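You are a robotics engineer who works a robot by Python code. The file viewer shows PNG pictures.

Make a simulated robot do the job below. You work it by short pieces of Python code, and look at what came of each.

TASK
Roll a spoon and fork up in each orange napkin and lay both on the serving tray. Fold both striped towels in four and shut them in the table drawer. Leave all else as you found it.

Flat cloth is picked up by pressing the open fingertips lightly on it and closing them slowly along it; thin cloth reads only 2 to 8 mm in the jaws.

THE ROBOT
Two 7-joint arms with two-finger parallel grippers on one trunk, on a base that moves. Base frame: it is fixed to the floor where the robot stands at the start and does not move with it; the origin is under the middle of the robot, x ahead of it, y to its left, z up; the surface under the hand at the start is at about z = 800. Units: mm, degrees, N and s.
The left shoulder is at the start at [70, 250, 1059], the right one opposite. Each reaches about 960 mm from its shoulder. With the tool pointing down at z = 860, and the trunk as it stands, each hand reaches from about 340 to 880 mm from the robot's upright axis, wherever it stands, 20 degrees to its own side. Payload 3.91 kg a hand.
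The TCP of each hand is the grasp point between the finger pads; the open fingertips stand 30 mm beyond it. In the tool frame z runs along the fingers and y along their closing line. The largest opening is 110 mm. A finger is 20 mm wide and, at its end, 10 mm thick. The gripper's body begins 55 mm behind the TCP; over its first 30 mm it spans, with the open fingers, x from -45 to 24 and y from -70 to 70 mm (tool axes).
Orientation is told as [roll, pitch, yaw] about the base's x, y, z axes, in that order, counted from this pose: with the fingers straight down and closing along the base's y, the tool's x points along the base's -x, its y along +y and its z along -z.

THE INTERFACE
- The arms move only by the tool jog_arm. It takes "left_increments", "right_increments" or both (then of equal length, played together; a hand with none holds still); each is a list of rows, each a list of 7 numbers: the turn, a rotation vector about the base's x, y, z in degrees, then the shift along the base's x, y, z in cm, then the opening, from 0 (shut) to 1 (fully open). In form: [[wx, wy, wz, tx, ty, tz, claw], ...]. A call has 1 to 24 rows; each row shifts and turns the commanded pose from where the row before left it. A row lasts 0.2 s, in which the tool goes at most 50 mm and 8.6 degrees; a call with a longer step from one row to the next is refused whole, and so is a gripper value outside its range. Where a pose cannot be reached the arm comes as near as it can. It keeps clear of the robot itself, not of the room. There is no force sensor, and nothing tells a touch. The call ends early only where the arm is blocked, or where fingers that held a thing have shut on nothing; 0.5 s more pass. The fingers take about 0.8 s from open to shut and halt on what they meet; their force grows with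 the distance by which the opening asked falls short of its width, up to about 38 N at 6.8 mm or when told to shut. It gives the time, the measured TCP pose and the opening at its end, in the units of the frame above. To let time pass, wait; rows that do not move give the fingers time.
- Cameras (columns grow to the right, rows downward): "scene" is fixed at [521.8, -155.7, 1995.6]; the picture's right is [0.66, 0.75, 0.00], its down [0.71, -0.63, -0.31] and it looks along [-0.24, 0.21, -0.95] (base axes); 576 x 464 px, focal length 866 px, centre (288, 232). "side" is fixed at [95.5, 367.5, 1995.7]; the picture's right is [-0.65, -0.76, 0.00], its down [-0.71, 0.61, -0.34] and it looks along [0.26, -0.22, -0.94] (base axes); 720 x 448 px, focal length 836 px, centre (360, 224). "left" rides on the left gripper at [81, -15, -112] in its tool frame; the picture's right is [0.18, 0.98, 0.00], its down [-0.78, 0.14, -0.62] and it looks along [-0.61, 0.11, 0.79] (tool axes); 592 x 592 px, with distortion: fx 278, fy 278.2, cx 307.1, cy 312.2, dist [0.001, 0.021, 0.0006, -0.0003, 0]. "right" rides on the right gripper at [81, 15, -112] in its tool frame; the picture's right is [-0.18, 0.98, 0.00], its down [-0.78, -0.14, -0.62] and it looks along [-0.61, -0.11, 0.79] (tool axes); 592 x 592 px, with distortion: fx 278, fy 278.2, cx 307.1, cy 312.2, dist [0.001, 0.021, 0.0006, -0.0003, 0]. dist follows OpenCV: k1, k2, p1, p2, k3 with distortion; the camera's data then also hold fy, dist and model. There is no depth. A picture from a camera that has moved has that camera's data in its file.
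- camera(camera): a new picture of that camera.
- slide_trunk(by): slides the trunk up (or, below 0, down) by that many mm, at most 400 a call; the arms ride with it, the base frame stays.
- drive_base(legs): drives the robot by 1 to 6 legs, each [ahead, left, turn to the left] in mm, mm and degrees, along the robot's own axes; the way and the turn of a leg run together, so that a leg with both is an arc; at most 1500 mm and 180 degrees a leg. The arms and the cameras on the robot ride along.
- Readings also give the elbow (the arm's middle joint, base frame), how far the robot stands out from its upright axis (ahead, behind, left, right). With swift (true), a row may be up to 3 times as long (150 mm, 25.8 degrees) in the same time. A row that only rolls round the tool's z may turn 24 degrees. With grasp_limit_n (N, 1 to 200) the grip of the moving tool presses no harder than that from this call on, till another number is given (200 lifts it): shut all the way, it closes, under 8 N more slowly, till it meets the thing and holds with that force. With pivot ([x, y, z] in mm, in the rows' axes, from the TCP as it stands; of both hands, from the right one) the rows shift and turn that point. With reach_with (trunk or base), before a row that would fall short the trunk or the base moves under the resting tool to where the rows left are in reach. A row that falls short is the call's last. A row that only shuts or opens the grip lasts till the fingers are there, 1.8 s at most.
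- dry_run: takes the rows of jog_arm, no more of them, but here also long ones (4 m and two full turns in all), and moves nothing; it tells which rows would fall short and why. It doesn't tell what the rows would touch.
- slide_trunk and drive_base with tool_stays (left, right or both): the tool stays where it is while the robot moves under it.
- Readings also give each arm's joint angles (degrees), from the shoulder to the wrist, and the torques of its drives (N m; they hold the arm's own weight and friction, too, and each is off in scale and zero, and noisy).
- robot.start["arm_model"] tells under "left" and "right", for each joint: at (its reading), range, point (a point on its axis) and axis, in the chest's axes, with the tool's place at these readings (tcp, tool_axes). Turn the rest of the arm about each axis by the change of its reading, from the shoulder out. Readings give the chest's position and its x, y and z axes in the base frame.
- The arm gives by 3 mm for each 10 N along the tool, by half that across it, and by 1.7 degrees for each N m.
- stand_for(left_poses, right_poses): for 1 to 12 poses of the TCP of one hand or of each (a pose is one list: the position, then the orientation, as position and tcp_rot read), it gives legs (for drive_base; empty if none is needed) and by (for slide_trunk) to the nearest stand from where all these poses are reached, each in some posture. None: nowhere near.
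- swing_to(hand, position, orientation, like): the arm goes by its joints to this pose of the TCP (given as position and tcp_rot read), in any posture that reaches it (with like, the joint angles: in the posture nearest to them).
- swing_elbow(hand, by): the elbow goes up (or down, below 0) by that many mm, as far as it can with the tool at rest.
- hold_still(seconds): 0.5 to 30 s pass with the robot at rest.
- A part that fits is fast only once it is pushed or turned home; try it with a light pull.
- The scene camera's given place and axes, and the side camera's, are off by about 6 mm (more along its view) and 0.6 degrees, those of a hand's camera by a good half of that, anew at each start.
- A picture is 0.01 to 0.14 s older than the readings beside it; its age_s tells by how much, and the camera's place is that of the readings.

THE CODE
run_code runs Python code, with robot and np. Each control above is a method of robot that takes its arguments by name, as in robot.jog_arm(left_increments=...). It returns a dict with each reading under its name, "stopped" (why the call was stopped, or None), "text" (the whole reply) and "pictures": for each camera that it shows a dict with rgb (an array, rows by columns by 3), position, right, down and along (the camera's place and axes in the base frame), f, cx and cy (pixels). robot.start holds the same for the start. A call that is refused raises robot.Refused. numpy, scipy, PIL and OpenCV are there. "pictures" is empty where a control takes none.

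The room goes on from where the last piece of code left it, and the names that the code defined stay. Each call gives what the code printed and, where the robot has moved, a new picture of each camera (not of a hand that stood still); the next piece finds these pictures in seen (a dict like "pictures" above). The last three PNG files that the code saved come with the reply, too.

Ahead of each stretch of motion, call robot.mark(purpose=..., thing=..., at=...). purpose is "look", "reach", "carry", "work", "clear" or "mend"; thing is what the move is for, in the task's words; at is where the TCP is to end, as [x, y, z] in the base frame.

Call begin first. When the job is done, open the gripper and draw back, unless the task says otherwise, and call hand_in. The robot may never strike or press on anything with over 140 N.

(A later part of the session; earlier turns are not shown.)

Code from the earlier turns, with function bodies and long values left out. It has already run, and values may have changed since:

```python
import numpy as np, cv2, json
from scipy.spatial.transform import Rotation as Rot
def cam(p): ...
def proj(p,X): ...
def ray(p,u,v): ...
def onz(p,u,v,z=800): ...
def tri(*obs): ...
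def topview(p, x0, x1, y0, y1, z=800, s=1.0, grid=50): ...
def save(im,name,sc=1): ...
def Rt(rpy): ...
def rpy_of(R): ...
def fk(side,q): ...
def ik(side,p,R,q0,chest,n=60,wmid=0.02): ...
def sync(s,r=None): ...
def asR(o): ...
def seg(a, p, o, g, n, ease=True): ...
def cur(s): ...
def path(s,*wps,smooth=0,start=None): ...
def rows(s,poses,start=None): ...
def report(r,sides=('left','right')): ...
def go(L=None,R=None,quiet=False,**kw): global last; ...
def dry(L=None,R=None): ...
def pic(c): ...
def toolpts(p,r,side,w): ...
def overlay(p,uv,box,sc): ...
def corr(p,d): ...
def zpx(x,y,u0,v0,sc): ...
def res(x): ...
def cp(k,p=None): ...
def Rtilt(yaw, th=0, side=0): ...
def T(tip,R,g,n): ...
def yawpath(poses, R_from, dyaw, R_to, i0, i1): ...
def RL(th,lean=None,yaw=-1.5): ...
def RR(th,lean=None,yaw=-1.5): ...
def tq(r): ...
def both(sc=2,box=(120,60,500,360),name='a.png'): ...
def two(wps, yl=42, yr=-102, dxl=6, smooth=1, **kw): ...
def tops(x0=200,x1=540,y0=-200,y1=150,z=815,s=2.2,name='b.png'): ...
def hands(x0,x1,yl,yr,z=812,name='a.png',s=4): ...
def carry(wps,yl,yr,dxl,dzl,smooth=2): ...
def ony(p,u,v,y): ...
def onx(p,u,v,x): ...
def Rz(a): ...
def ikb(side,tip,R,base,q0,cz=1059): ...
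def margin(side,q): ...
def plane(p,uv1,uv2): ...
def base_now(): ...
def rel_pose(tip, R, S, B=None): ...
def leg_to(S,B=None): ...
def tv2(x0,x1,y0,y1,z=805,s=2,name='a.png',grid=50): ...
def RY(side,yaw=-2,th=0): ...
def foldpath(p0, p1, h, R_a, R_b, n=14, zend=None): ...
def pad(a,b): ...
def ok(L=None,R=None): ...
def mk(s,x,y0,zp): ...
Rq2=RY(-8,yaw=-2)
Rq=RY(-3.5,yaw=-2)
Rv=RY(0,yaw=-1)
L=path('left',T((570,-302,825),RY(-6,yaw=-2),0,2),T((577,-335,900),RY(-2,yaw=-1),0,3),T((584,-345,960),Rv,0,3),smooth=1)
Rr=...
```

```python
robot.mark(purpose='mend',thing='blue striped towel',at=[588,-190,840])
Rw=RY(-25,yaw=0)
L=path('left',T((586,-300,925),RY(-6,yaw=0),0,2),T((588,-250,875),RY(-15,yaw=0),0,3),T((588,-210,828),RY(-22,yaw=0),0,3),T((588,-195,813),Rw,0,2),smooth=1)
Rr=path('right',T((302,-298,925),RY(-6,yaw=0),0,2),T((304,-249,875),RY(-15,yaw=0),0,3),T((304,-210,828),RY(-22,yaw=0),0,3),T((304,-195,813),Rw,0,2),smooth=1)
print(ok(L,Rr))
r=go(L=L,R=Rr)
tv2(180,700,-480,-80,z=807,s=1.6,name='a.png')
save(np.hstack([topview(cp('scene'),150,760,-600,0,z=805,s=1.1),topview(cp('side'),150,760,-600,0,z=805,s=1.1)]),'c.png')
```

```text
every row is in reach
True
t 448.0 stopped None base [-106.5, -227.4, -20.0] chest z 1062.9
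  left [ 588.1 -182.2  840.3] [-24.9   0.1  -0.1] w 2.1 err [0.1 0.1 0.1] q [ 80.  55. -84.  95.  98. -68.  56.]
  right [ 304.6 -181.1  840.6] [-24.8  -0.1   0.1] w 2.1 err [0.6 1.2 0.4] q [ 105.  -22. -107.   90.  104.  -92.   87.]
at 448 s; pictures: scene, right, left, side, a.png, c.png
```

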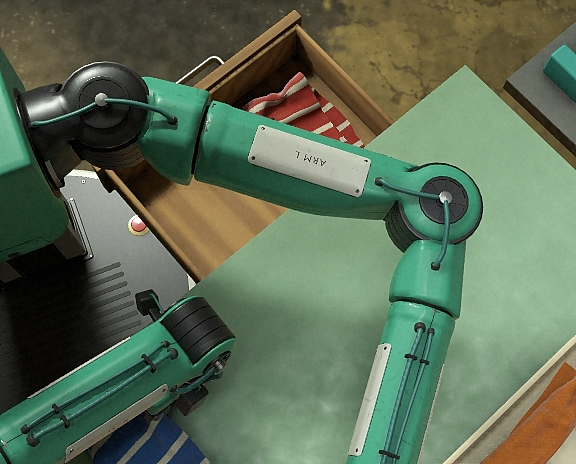

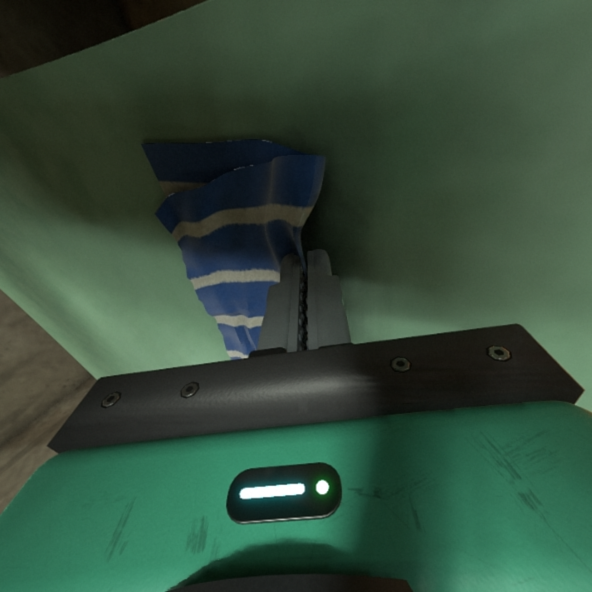

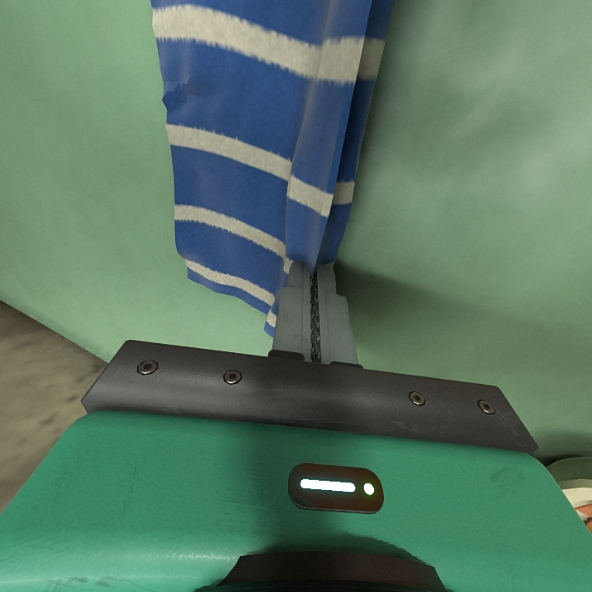

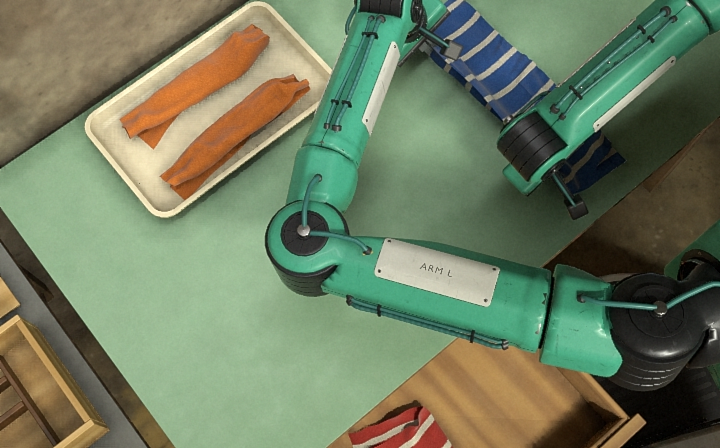

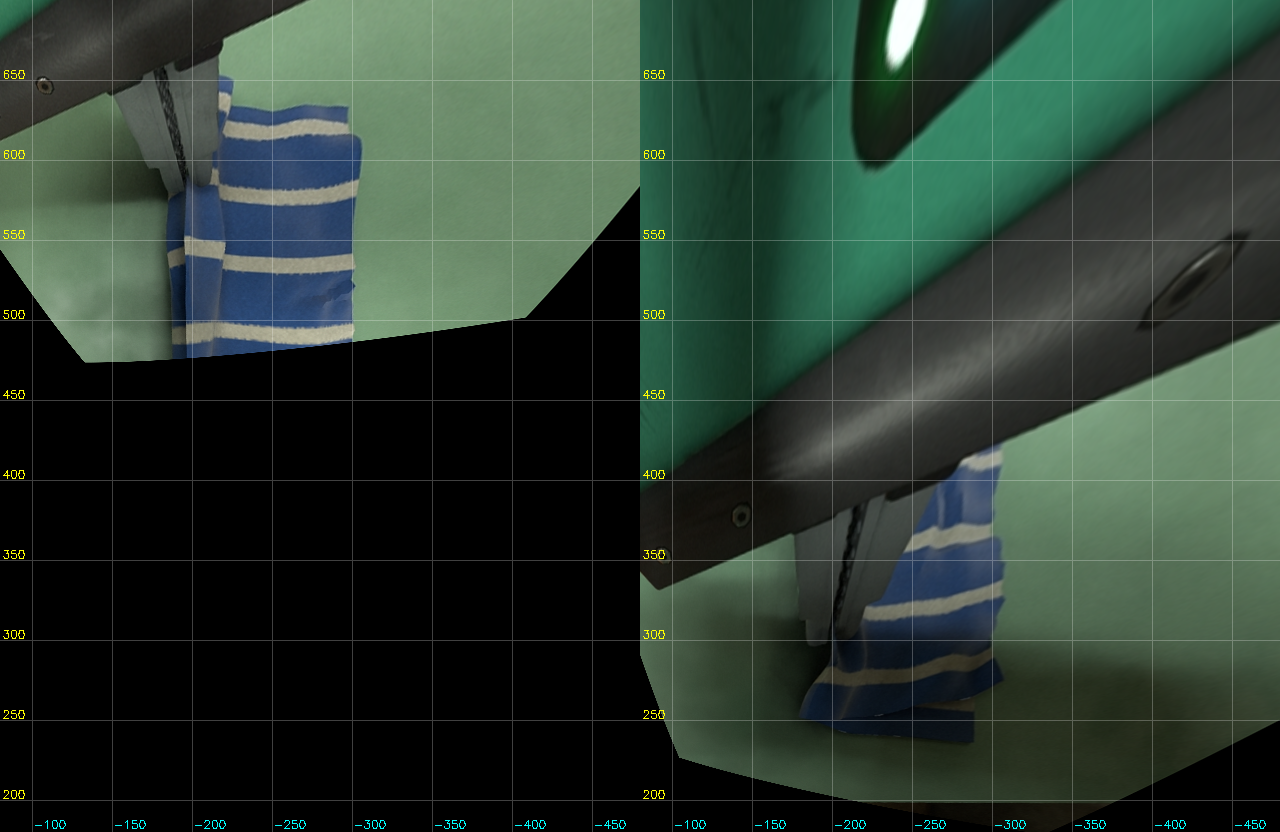

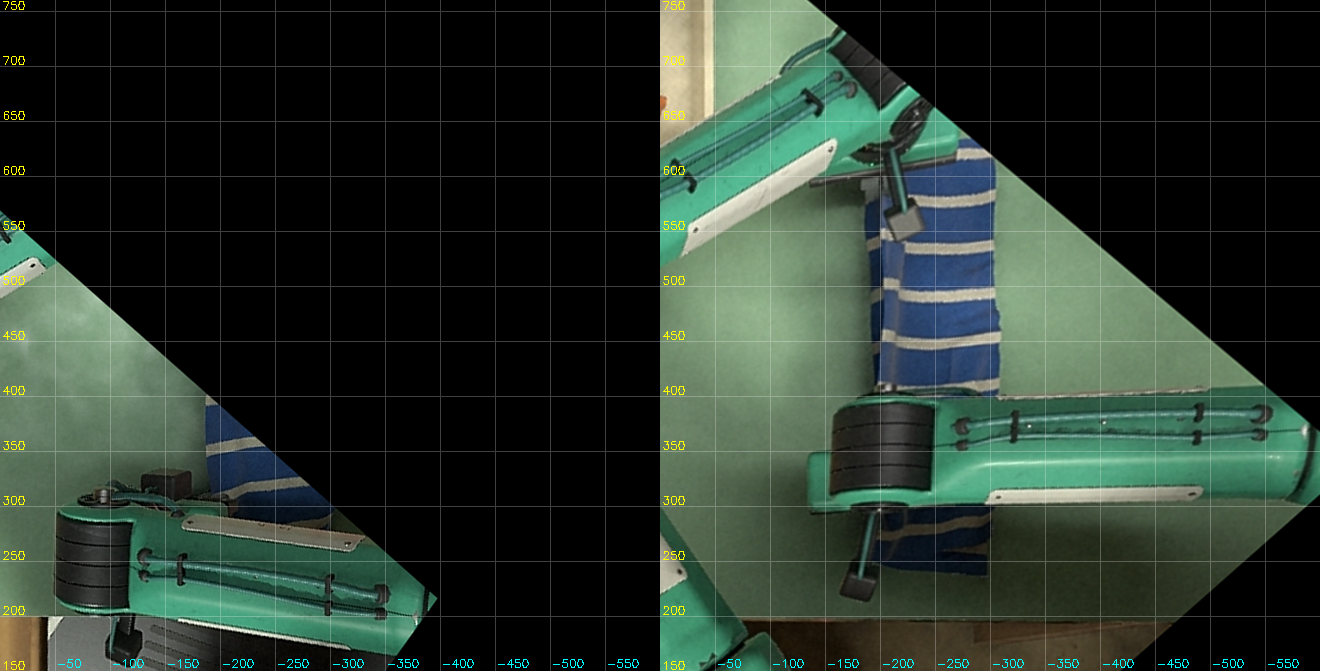

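```python
save(cp('right')['rgb'][110:370,120:370],'a.png',4)
save(cp('left')['rgb'][0:350,130:420],'b.png',3)
save(cp('side')['rgb'][0:220,400:660],'c.png',4)
```

```text
at 448 s; pictures: a.png, b.png, c.png
```

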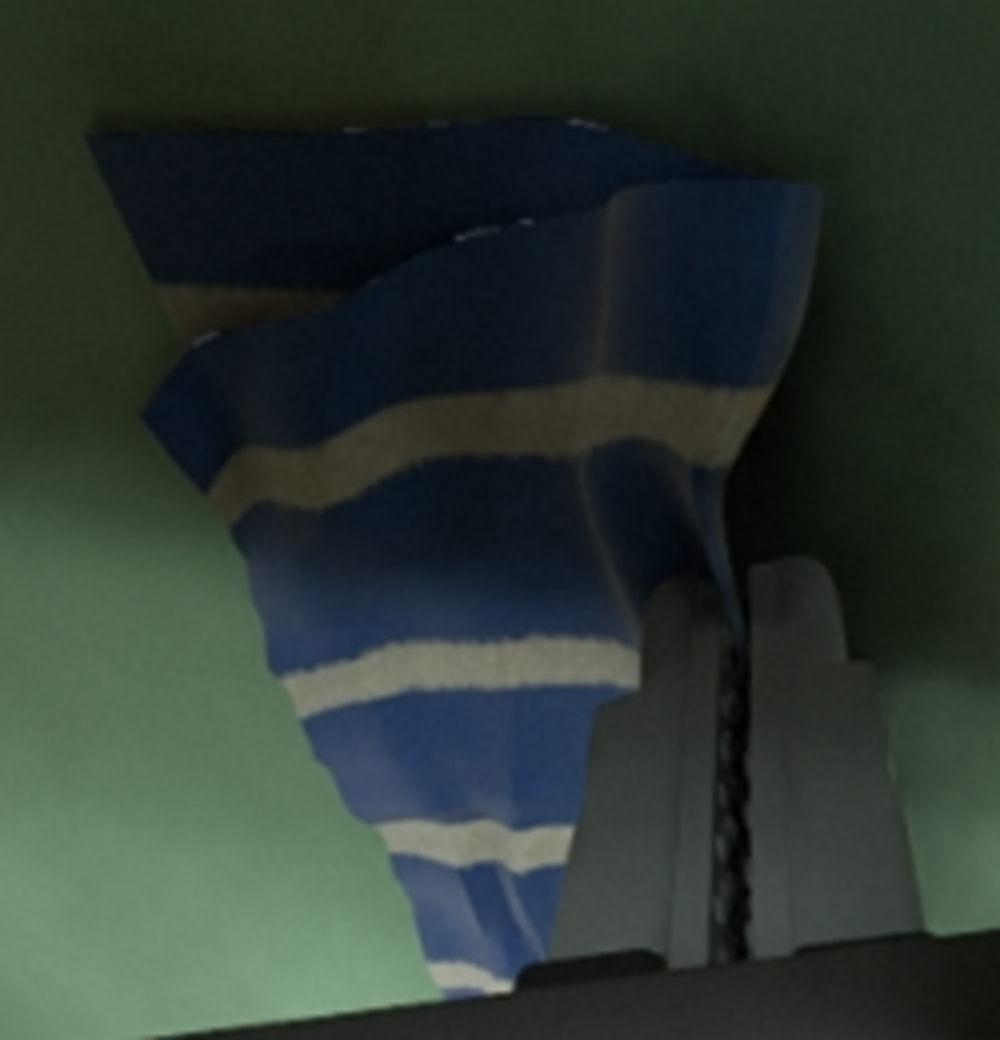

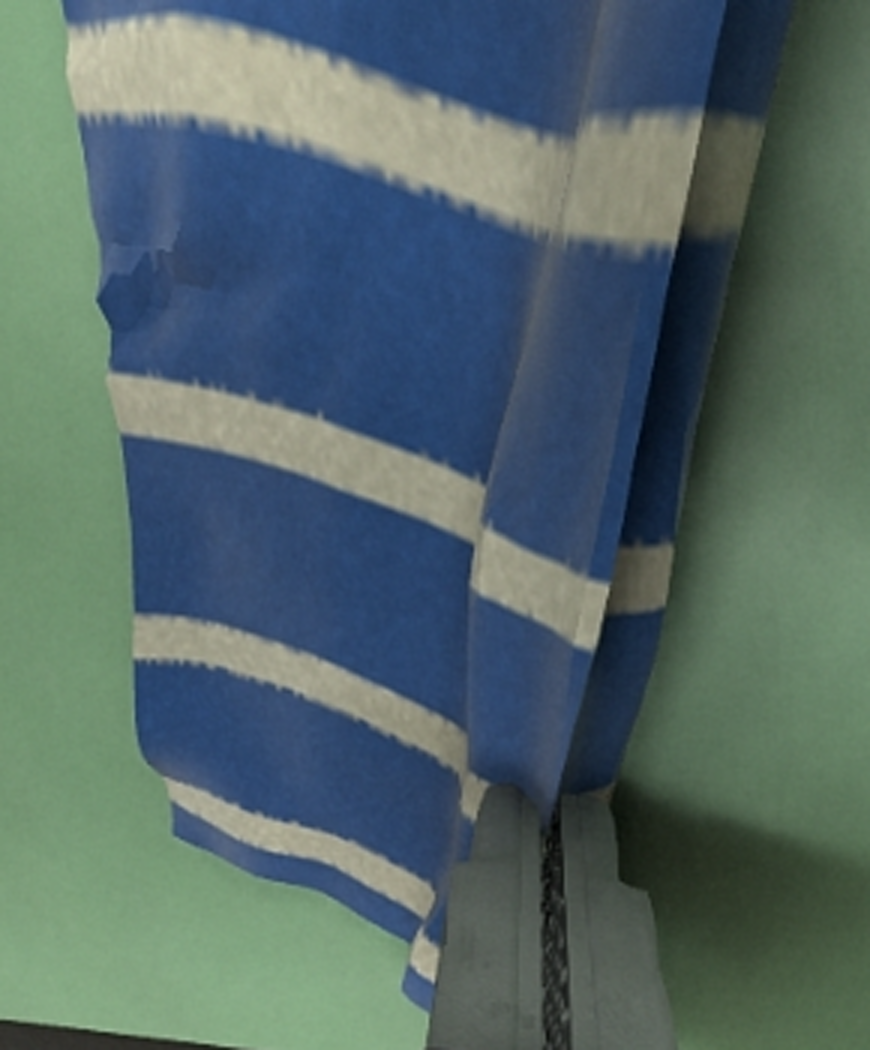

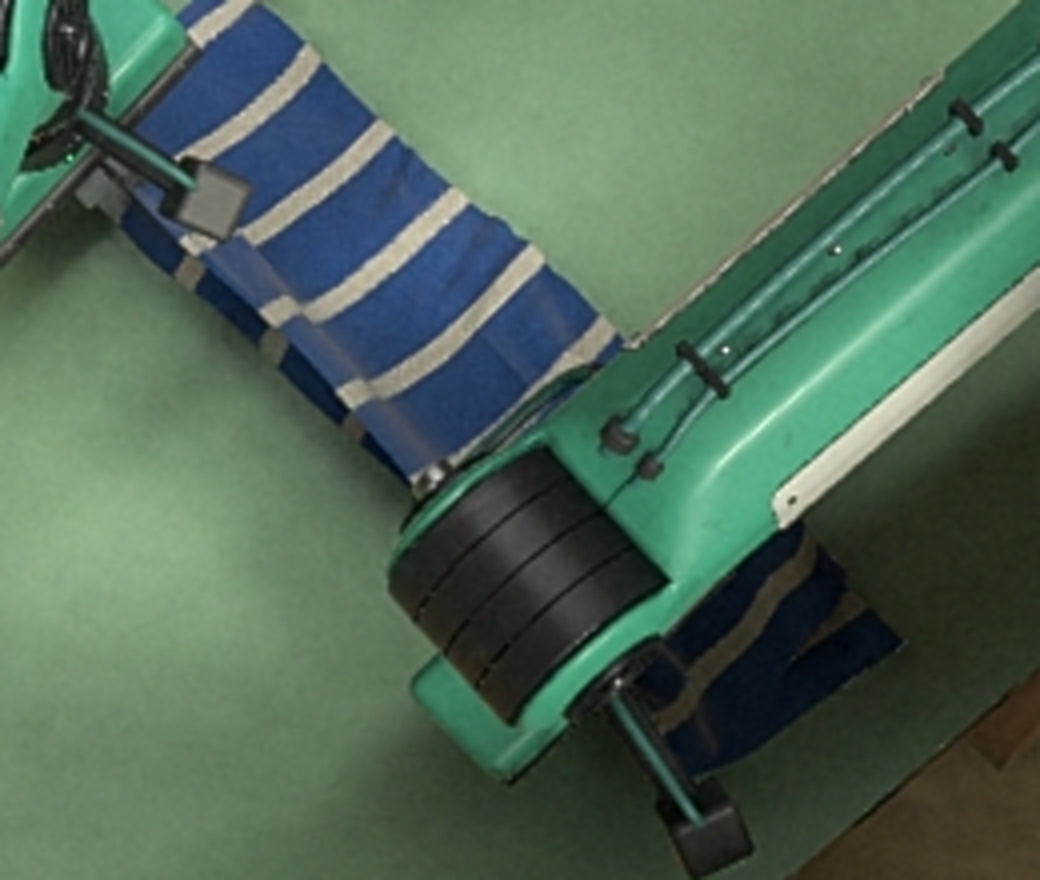

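```python
robot.mark(purpose='mend',thing='blue striped towel',at=[588,-135,842])
Rw=RY(-30,yaw=0)
L=path('left',T((588,-175,822),RY(-28,yaw=0),0,2),T((588,-150,816),Rw,0,2))
Rr=path('right',T((304,-175,822),RY(-28,yaw=0),0,2),T((304,-150,816),Rw,0,2))
print(ok(L,Rr))
r=go(L=L,R=Rr)
tv2(180,700,-430,-30,z=807,s=1.6,name='a.png')
save(np.hstack([cp('left')['rgb'][0:370,120:400],cp('right')['rgb'][0:370,120:400]]),'b.png',2.8)
save(cp('side')['rgb'][0:240,380:660],'c.png',4)
```

```text
right hand would fall short: row 3, 4 (row 3: joint 2, 6 at its end (1 is at the shoulder); short by 12.0 mm and 1.0 degrees; no clear posture reaches the last pose from here; it does with the base 71.0 mm ahead and 71.0 to the left; it does with the tool turned by [11.0, 9.0, -5.0] degrees about the base axes; with reach_with the robot looks for a place from which the rows are in reach)
False
t 449.7 stopped None base [-106.5, -227.4, -20.0] chest z 1062.1
  left [ 587.2 -147.6  844.8] [-29.    0.2   0.3] w 2.1 err [ -0.8 -12.6   2.8] q [ 79.  61. -83.  96. 102. -65.  51.]
  right [ 303.9 -158.4  848.2] [-28.1   0.1   0. ] w 2.1 err [ -0.1 -23.4   6.2] q [  86.  -23.  -94.   85.   86. -115.   88.]
at 451 s; pictures: scene, right, left, side, a.png, b.png, c.png
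```

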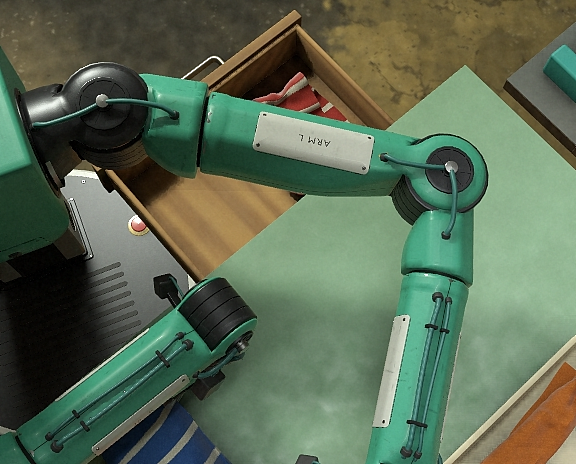

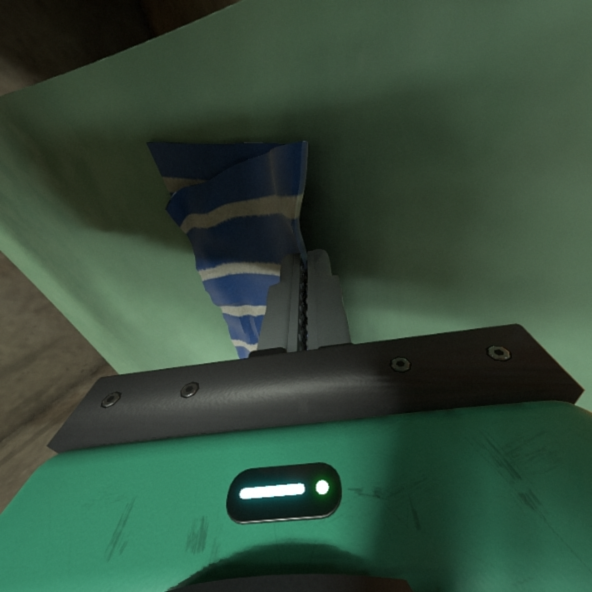

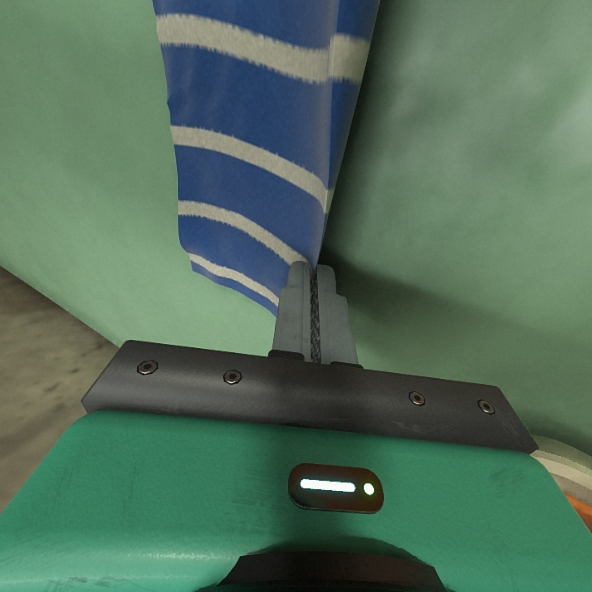

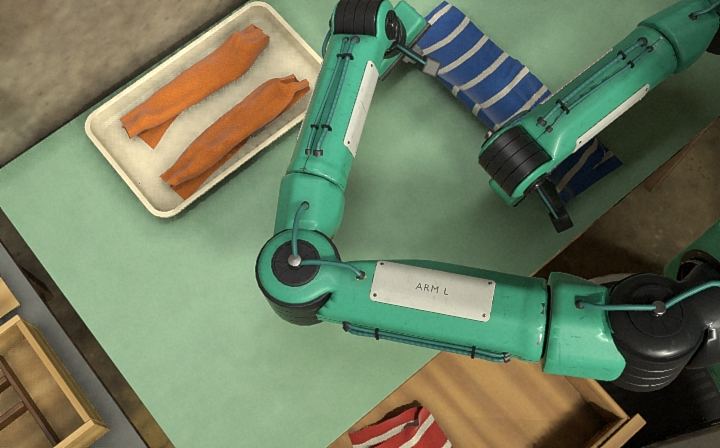

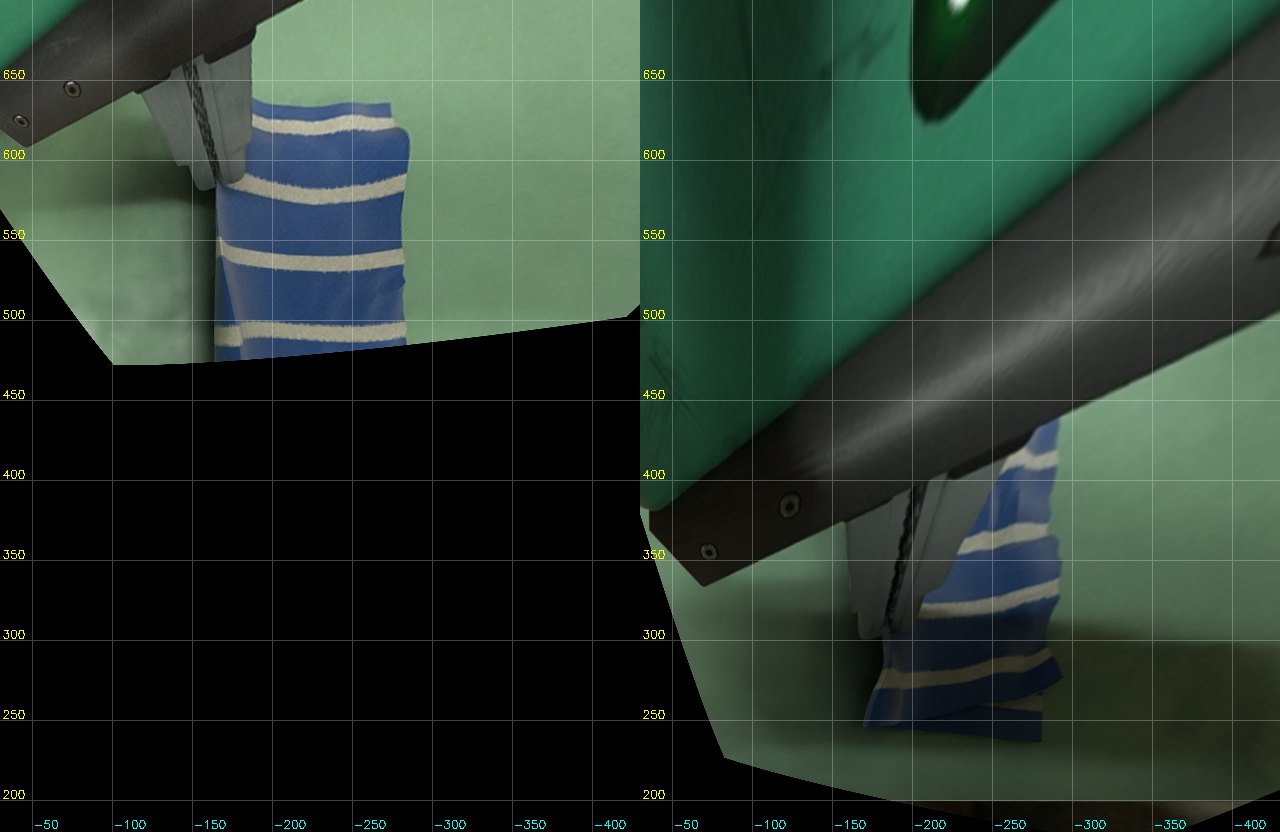

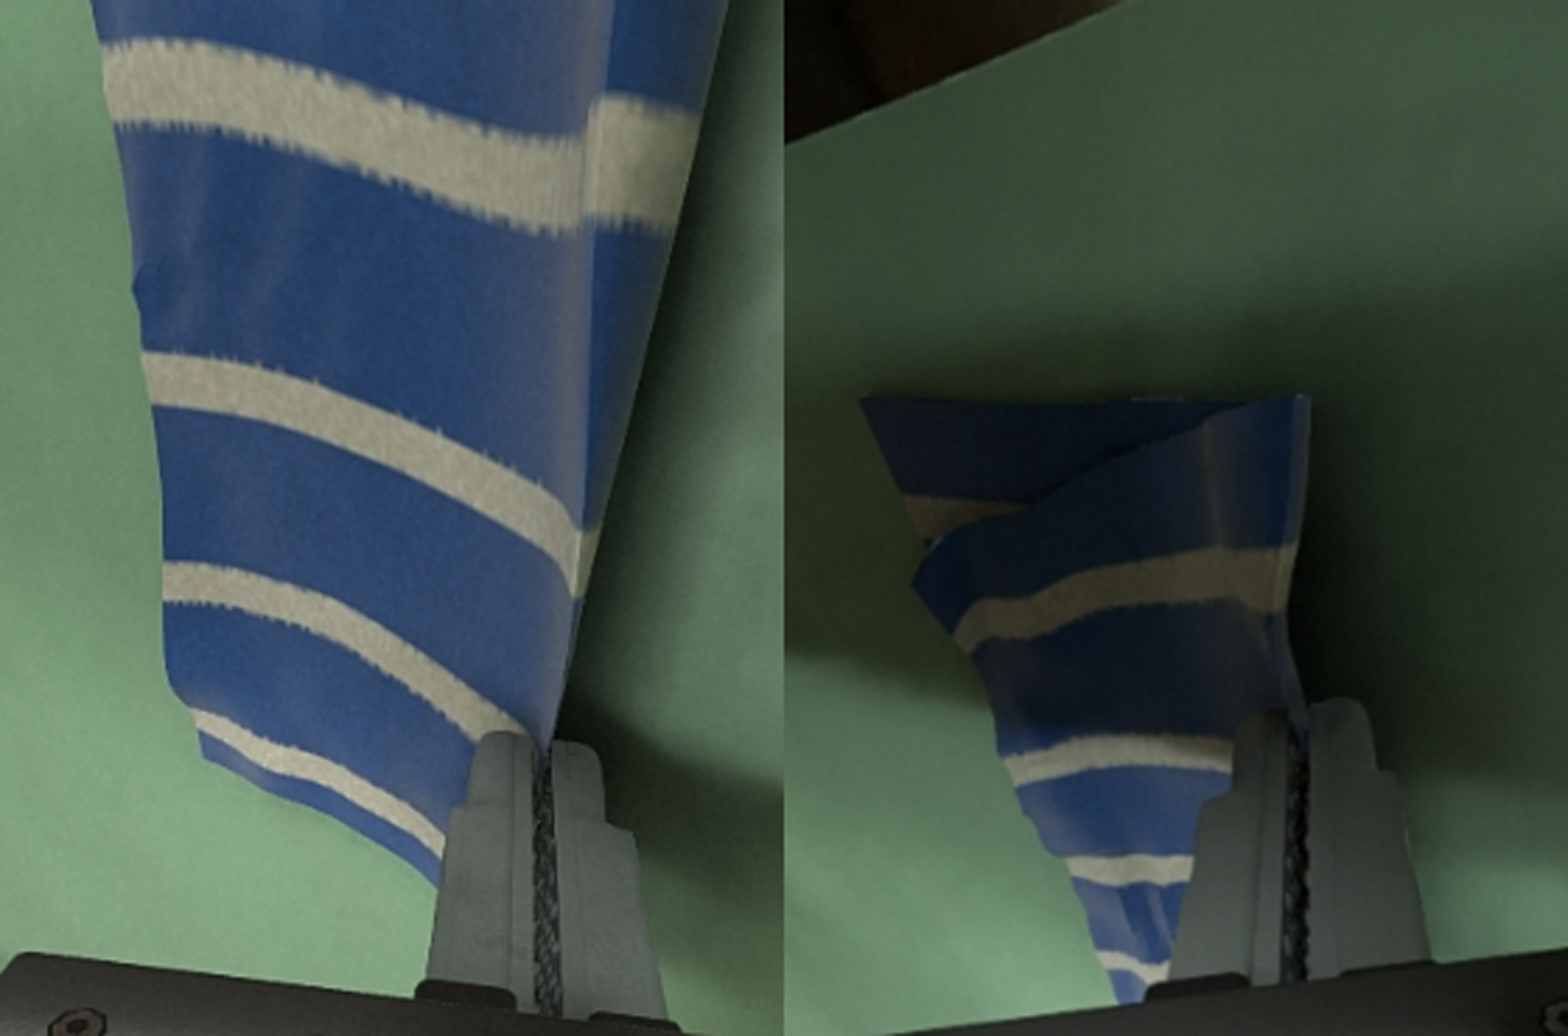

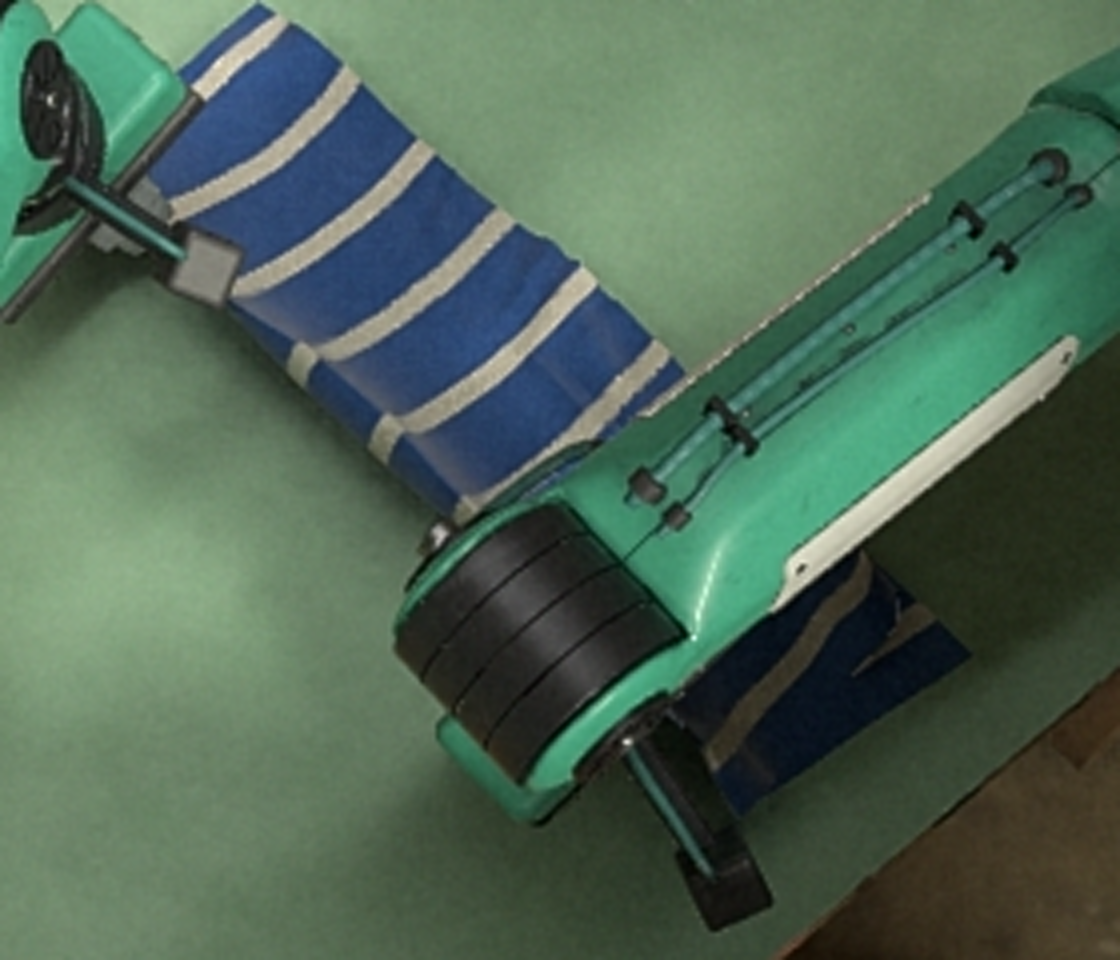

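```python
sync('left');sync('right')
RLv=RL(0,lean=0,yaw=0);RRv=RR(0,lean=0,yaw=0)
L=path('left',T((587,-164,813),RY(-28,yaw=0),0,1),T((587,-164,813),RY(-28,yaw=0),20,2),T((587,-152,835),RY(-24,yaw=0),22,2),T((583,-150,880),RY(-12,yaw=-5),30,2),T((500,-165,925),RY(0,yaw=-50),42,6),T((380,-190,925),RLv,42,5))
Rr=path('right',T((304,-174,813),RY(-26,yaw=0),0,1),T((304,-174,813),RY(-25,yaw=0),20,2),T((304,-168,836),RY(-16,yaw=0),22,2),T((308,-172,880),RY(-4,yaw=5),30,2),T((370,-370,925),RY(0,yaw=50),42,6),T((450,-510,925),RRv,48,5))
print(dry(L=L,R=Rr)['text'][:700])
```

```text
every row is in reach
every row is in reach
at 454 s; pictures: scene, side
```

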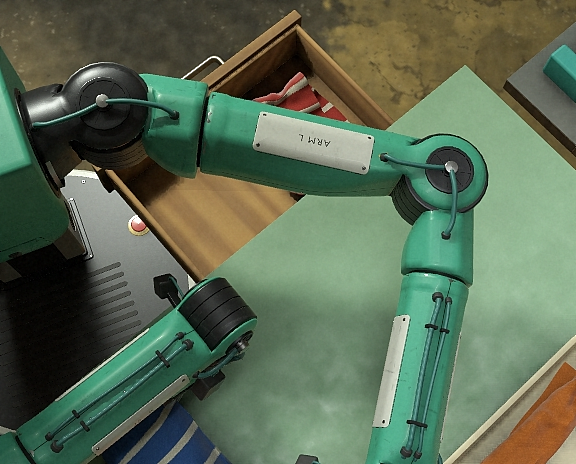

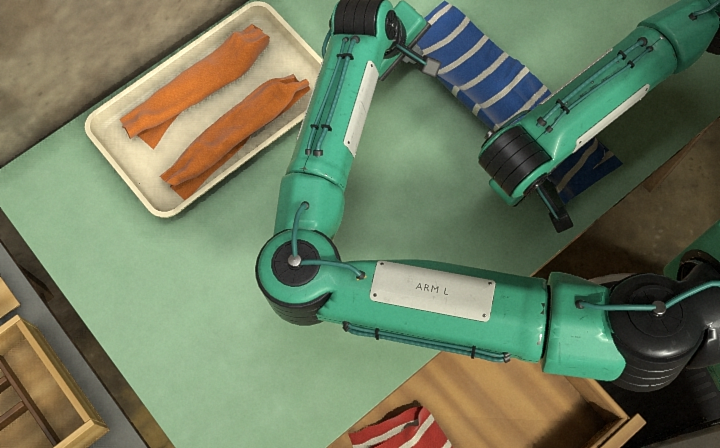

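```python
robot.mark(purpose='clear',thing='blue striped towel',at=[583,-144,909])
r=go(L=L[:7],R=Rr[:7])
tv2(180,700,-430,-30,z=807,s=1.6,name='a.png')
save(np.hstack([cp('left')['rgb'][0:370,120:400],cp('right')['rgb'][0:370,120:400]]),'b.png',2.8)
save(cp('side')['rgb'][0:240,380:660],'c.png',4)
```

```text
t 457.0 stopped None base [-106.5, -227.3, -20.0] chest z 1067.2
  left [ 584.5 -145.4  909.3] [-12.1   0.1  -5. ] w 30.3 err [ 1.  -1.6 -0. ] q [ 90.  55. -85.  95.  97. -85.  55.]
  right [ 307.4 -171.3  909.2] [-4.1 -0.2  4.9] w 30.3 err [-0.4 -1.4 -0.7] q [ 92. -11. -87.  97.  92. -97.  84.]
at 457 s; pictures: scene, right, left, side, a.png, b.png, c.png
```

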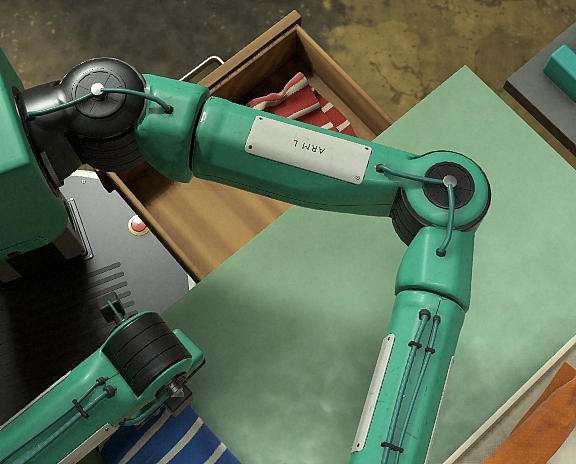

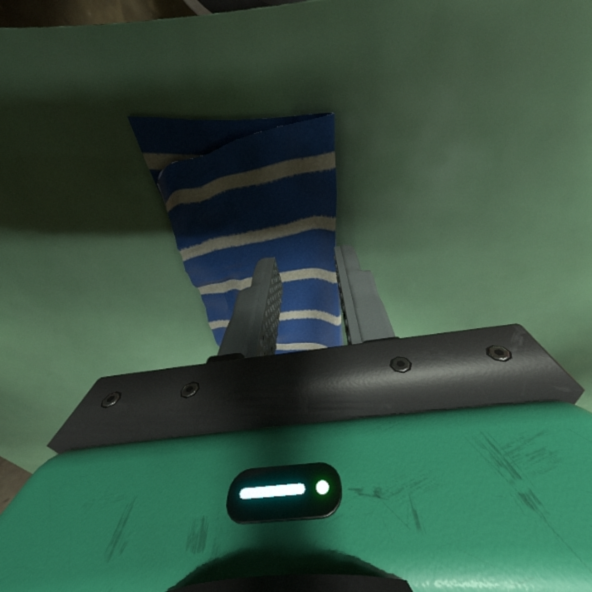

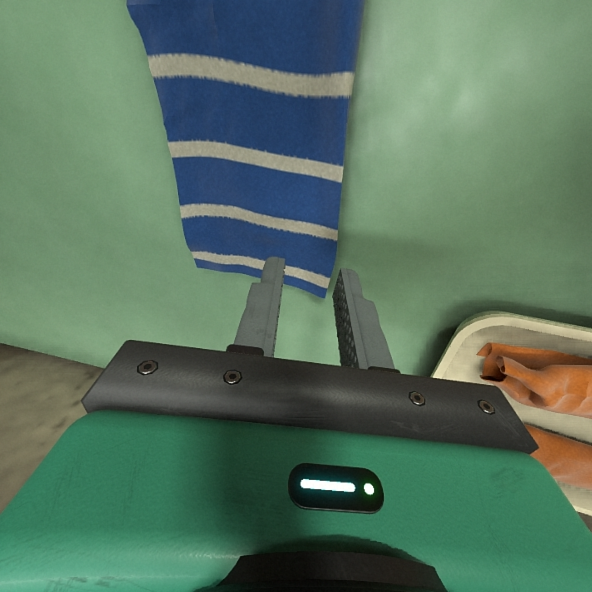

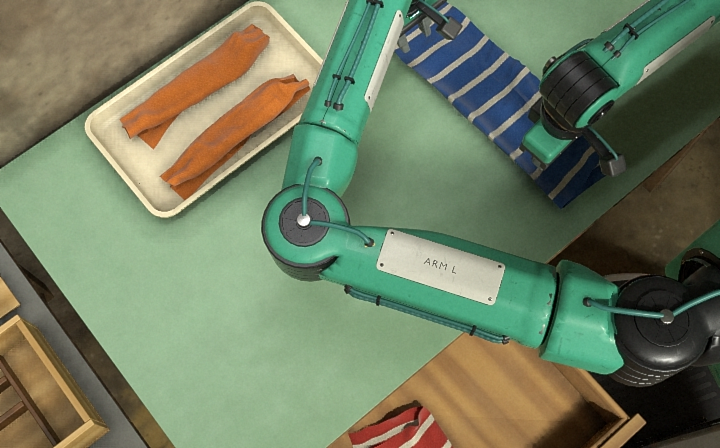

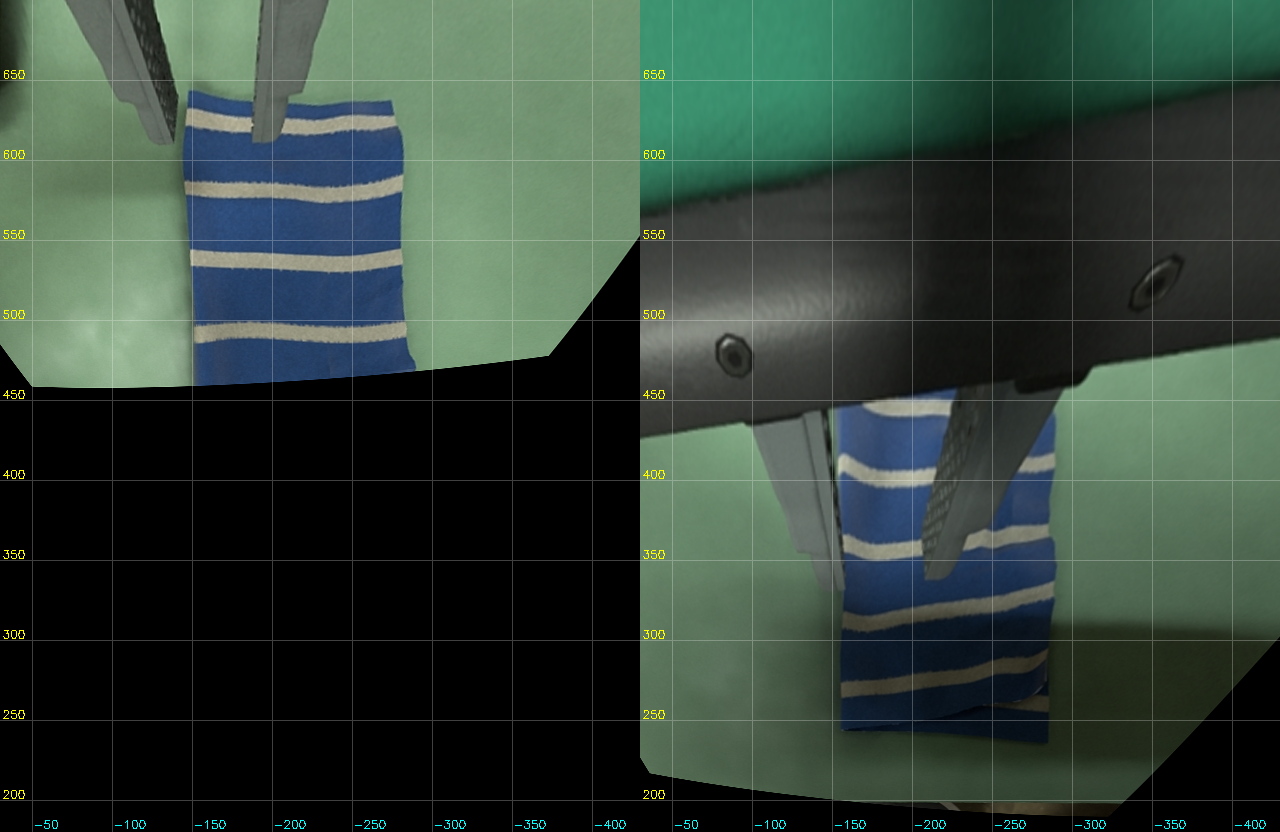

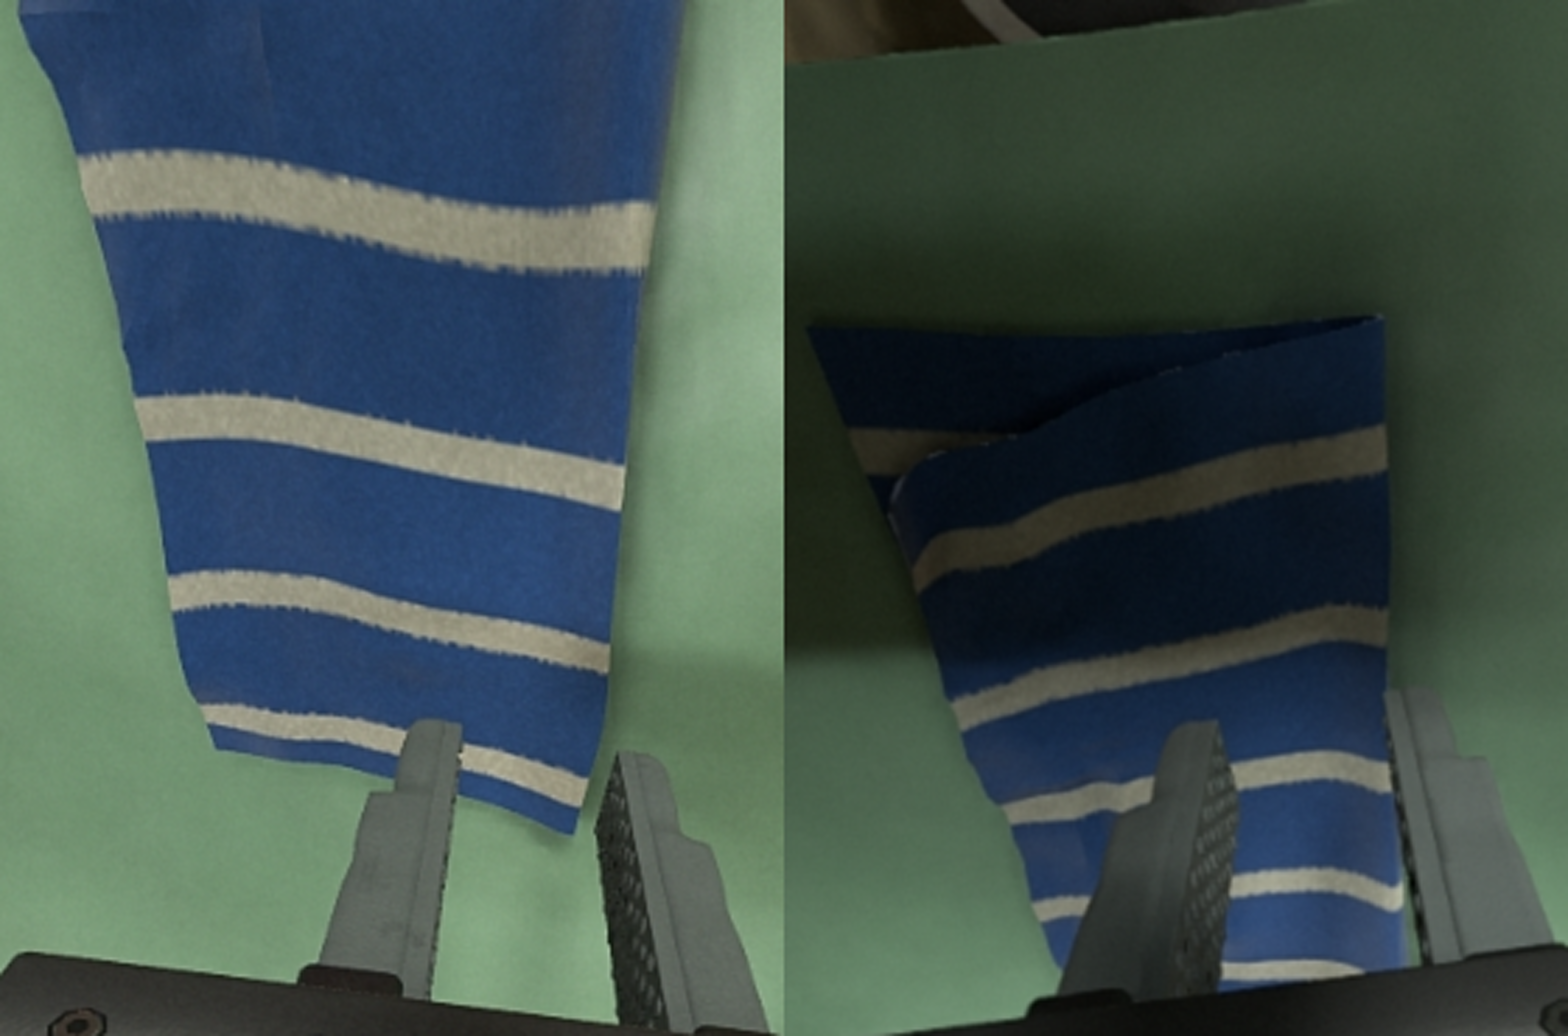

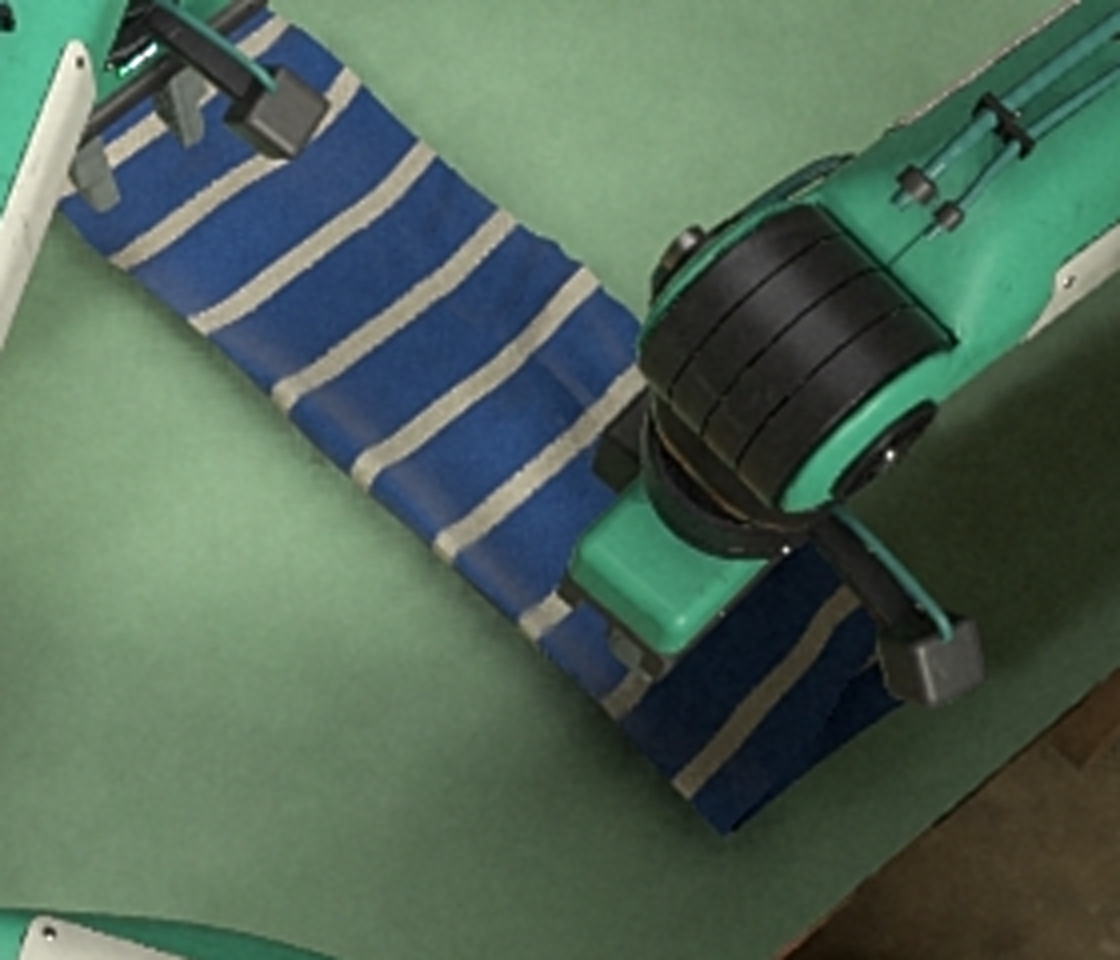

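```python
robot.mark(purpose='reach',thing='blue striped towel',at=[380,-190,955])
r=go(L=L[7:],R=Rr[7:])
tv2(180,700,-430,-30,z=807,s=1.6,name='a.png')
save(cp('right')['rgb'][200:592,0:592],'b.png',2.5)
```

```text
Traceback (most recent call last):
  File "code161", line 2, in <module>
    r=go(L=L[7:],R=Rr[7:])
  File "code4", line 47, in go
    assert np.linalg.norm(rr[:,:3],axis=1).max()<=8.6,('turn',s,np.linalg.norm(rr[:,:3],axis=1).round(1))
           ^^^^^^^^^^^^^^^^^^^^^^^^^^^^^^^^^^^^^^^^^^
AssertionError: ('turn', 'left', array([5.6, 8.2, 9.5, 9.5, 8.2, 5.6, 6.1, 9. , 9.9, 9. , 6.1]))
at 457 s; pictures: none, as the robot has not moved
```

```python
def lin(s,wps,start=None):
    # evenly spaced rows, no easing
    a=start or cur(s);out=[]
    for (p,R,g,n) in wps:
        dv=Rot.from_matrix(R@a[1].T).as_rotvec()
        for i in range(1,n+1):
            f=i/n;out.append((a[0]+(p-a[0])*f,Rot.from_rotvec(dv*f).as_matrix()@a[1],a[2]+(g/110-a[2])*f))
        a=out[-1]
    return out
L=lin('left',[T((570,-152,900),RY(-9,yaw=-12),34,1),T((500,-165,925),RY(0,yaw=-48),42,5),T((380,-190,925),RLv,42,6)])
Rr=lin('right',[T((312,-190,900),RY(-3,yaw=12),34,1),T((370,-370,925),RY(0,yaw=48),42,5),T((450,-510,925),RRv,48,6)])
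assert ok(L,Rr)
r=go(L=L,R=Rr)
tv2(180,700,-430,-30,z=807,s=1.6,name='a.png')
save(cp('right')['rgb'][200:592,0:592],'b.png',2.5)
```

```text
every row is in reach
t 460.7 stopped None base [-106.5, -227.3, -20.0] chest z 1058.4
  left [ 381.4 -190.2  955.5] [  0.    0.1 -90.3] w 42.3 err [ 1.4 -0.2  0.5] q [ 96.  51. -82. 126. 101. -98.   5.]
  right [ 450.3 -509.5  954.5] [ 0.2 -0.3 90.2] w 48.3 err [ 0.3  0.5 -0.5] q [  92.   24.  -79.   88.   91. -101.  -46.]
at 461 s; pictures: scene, right, left, side, a.png, b.png
```

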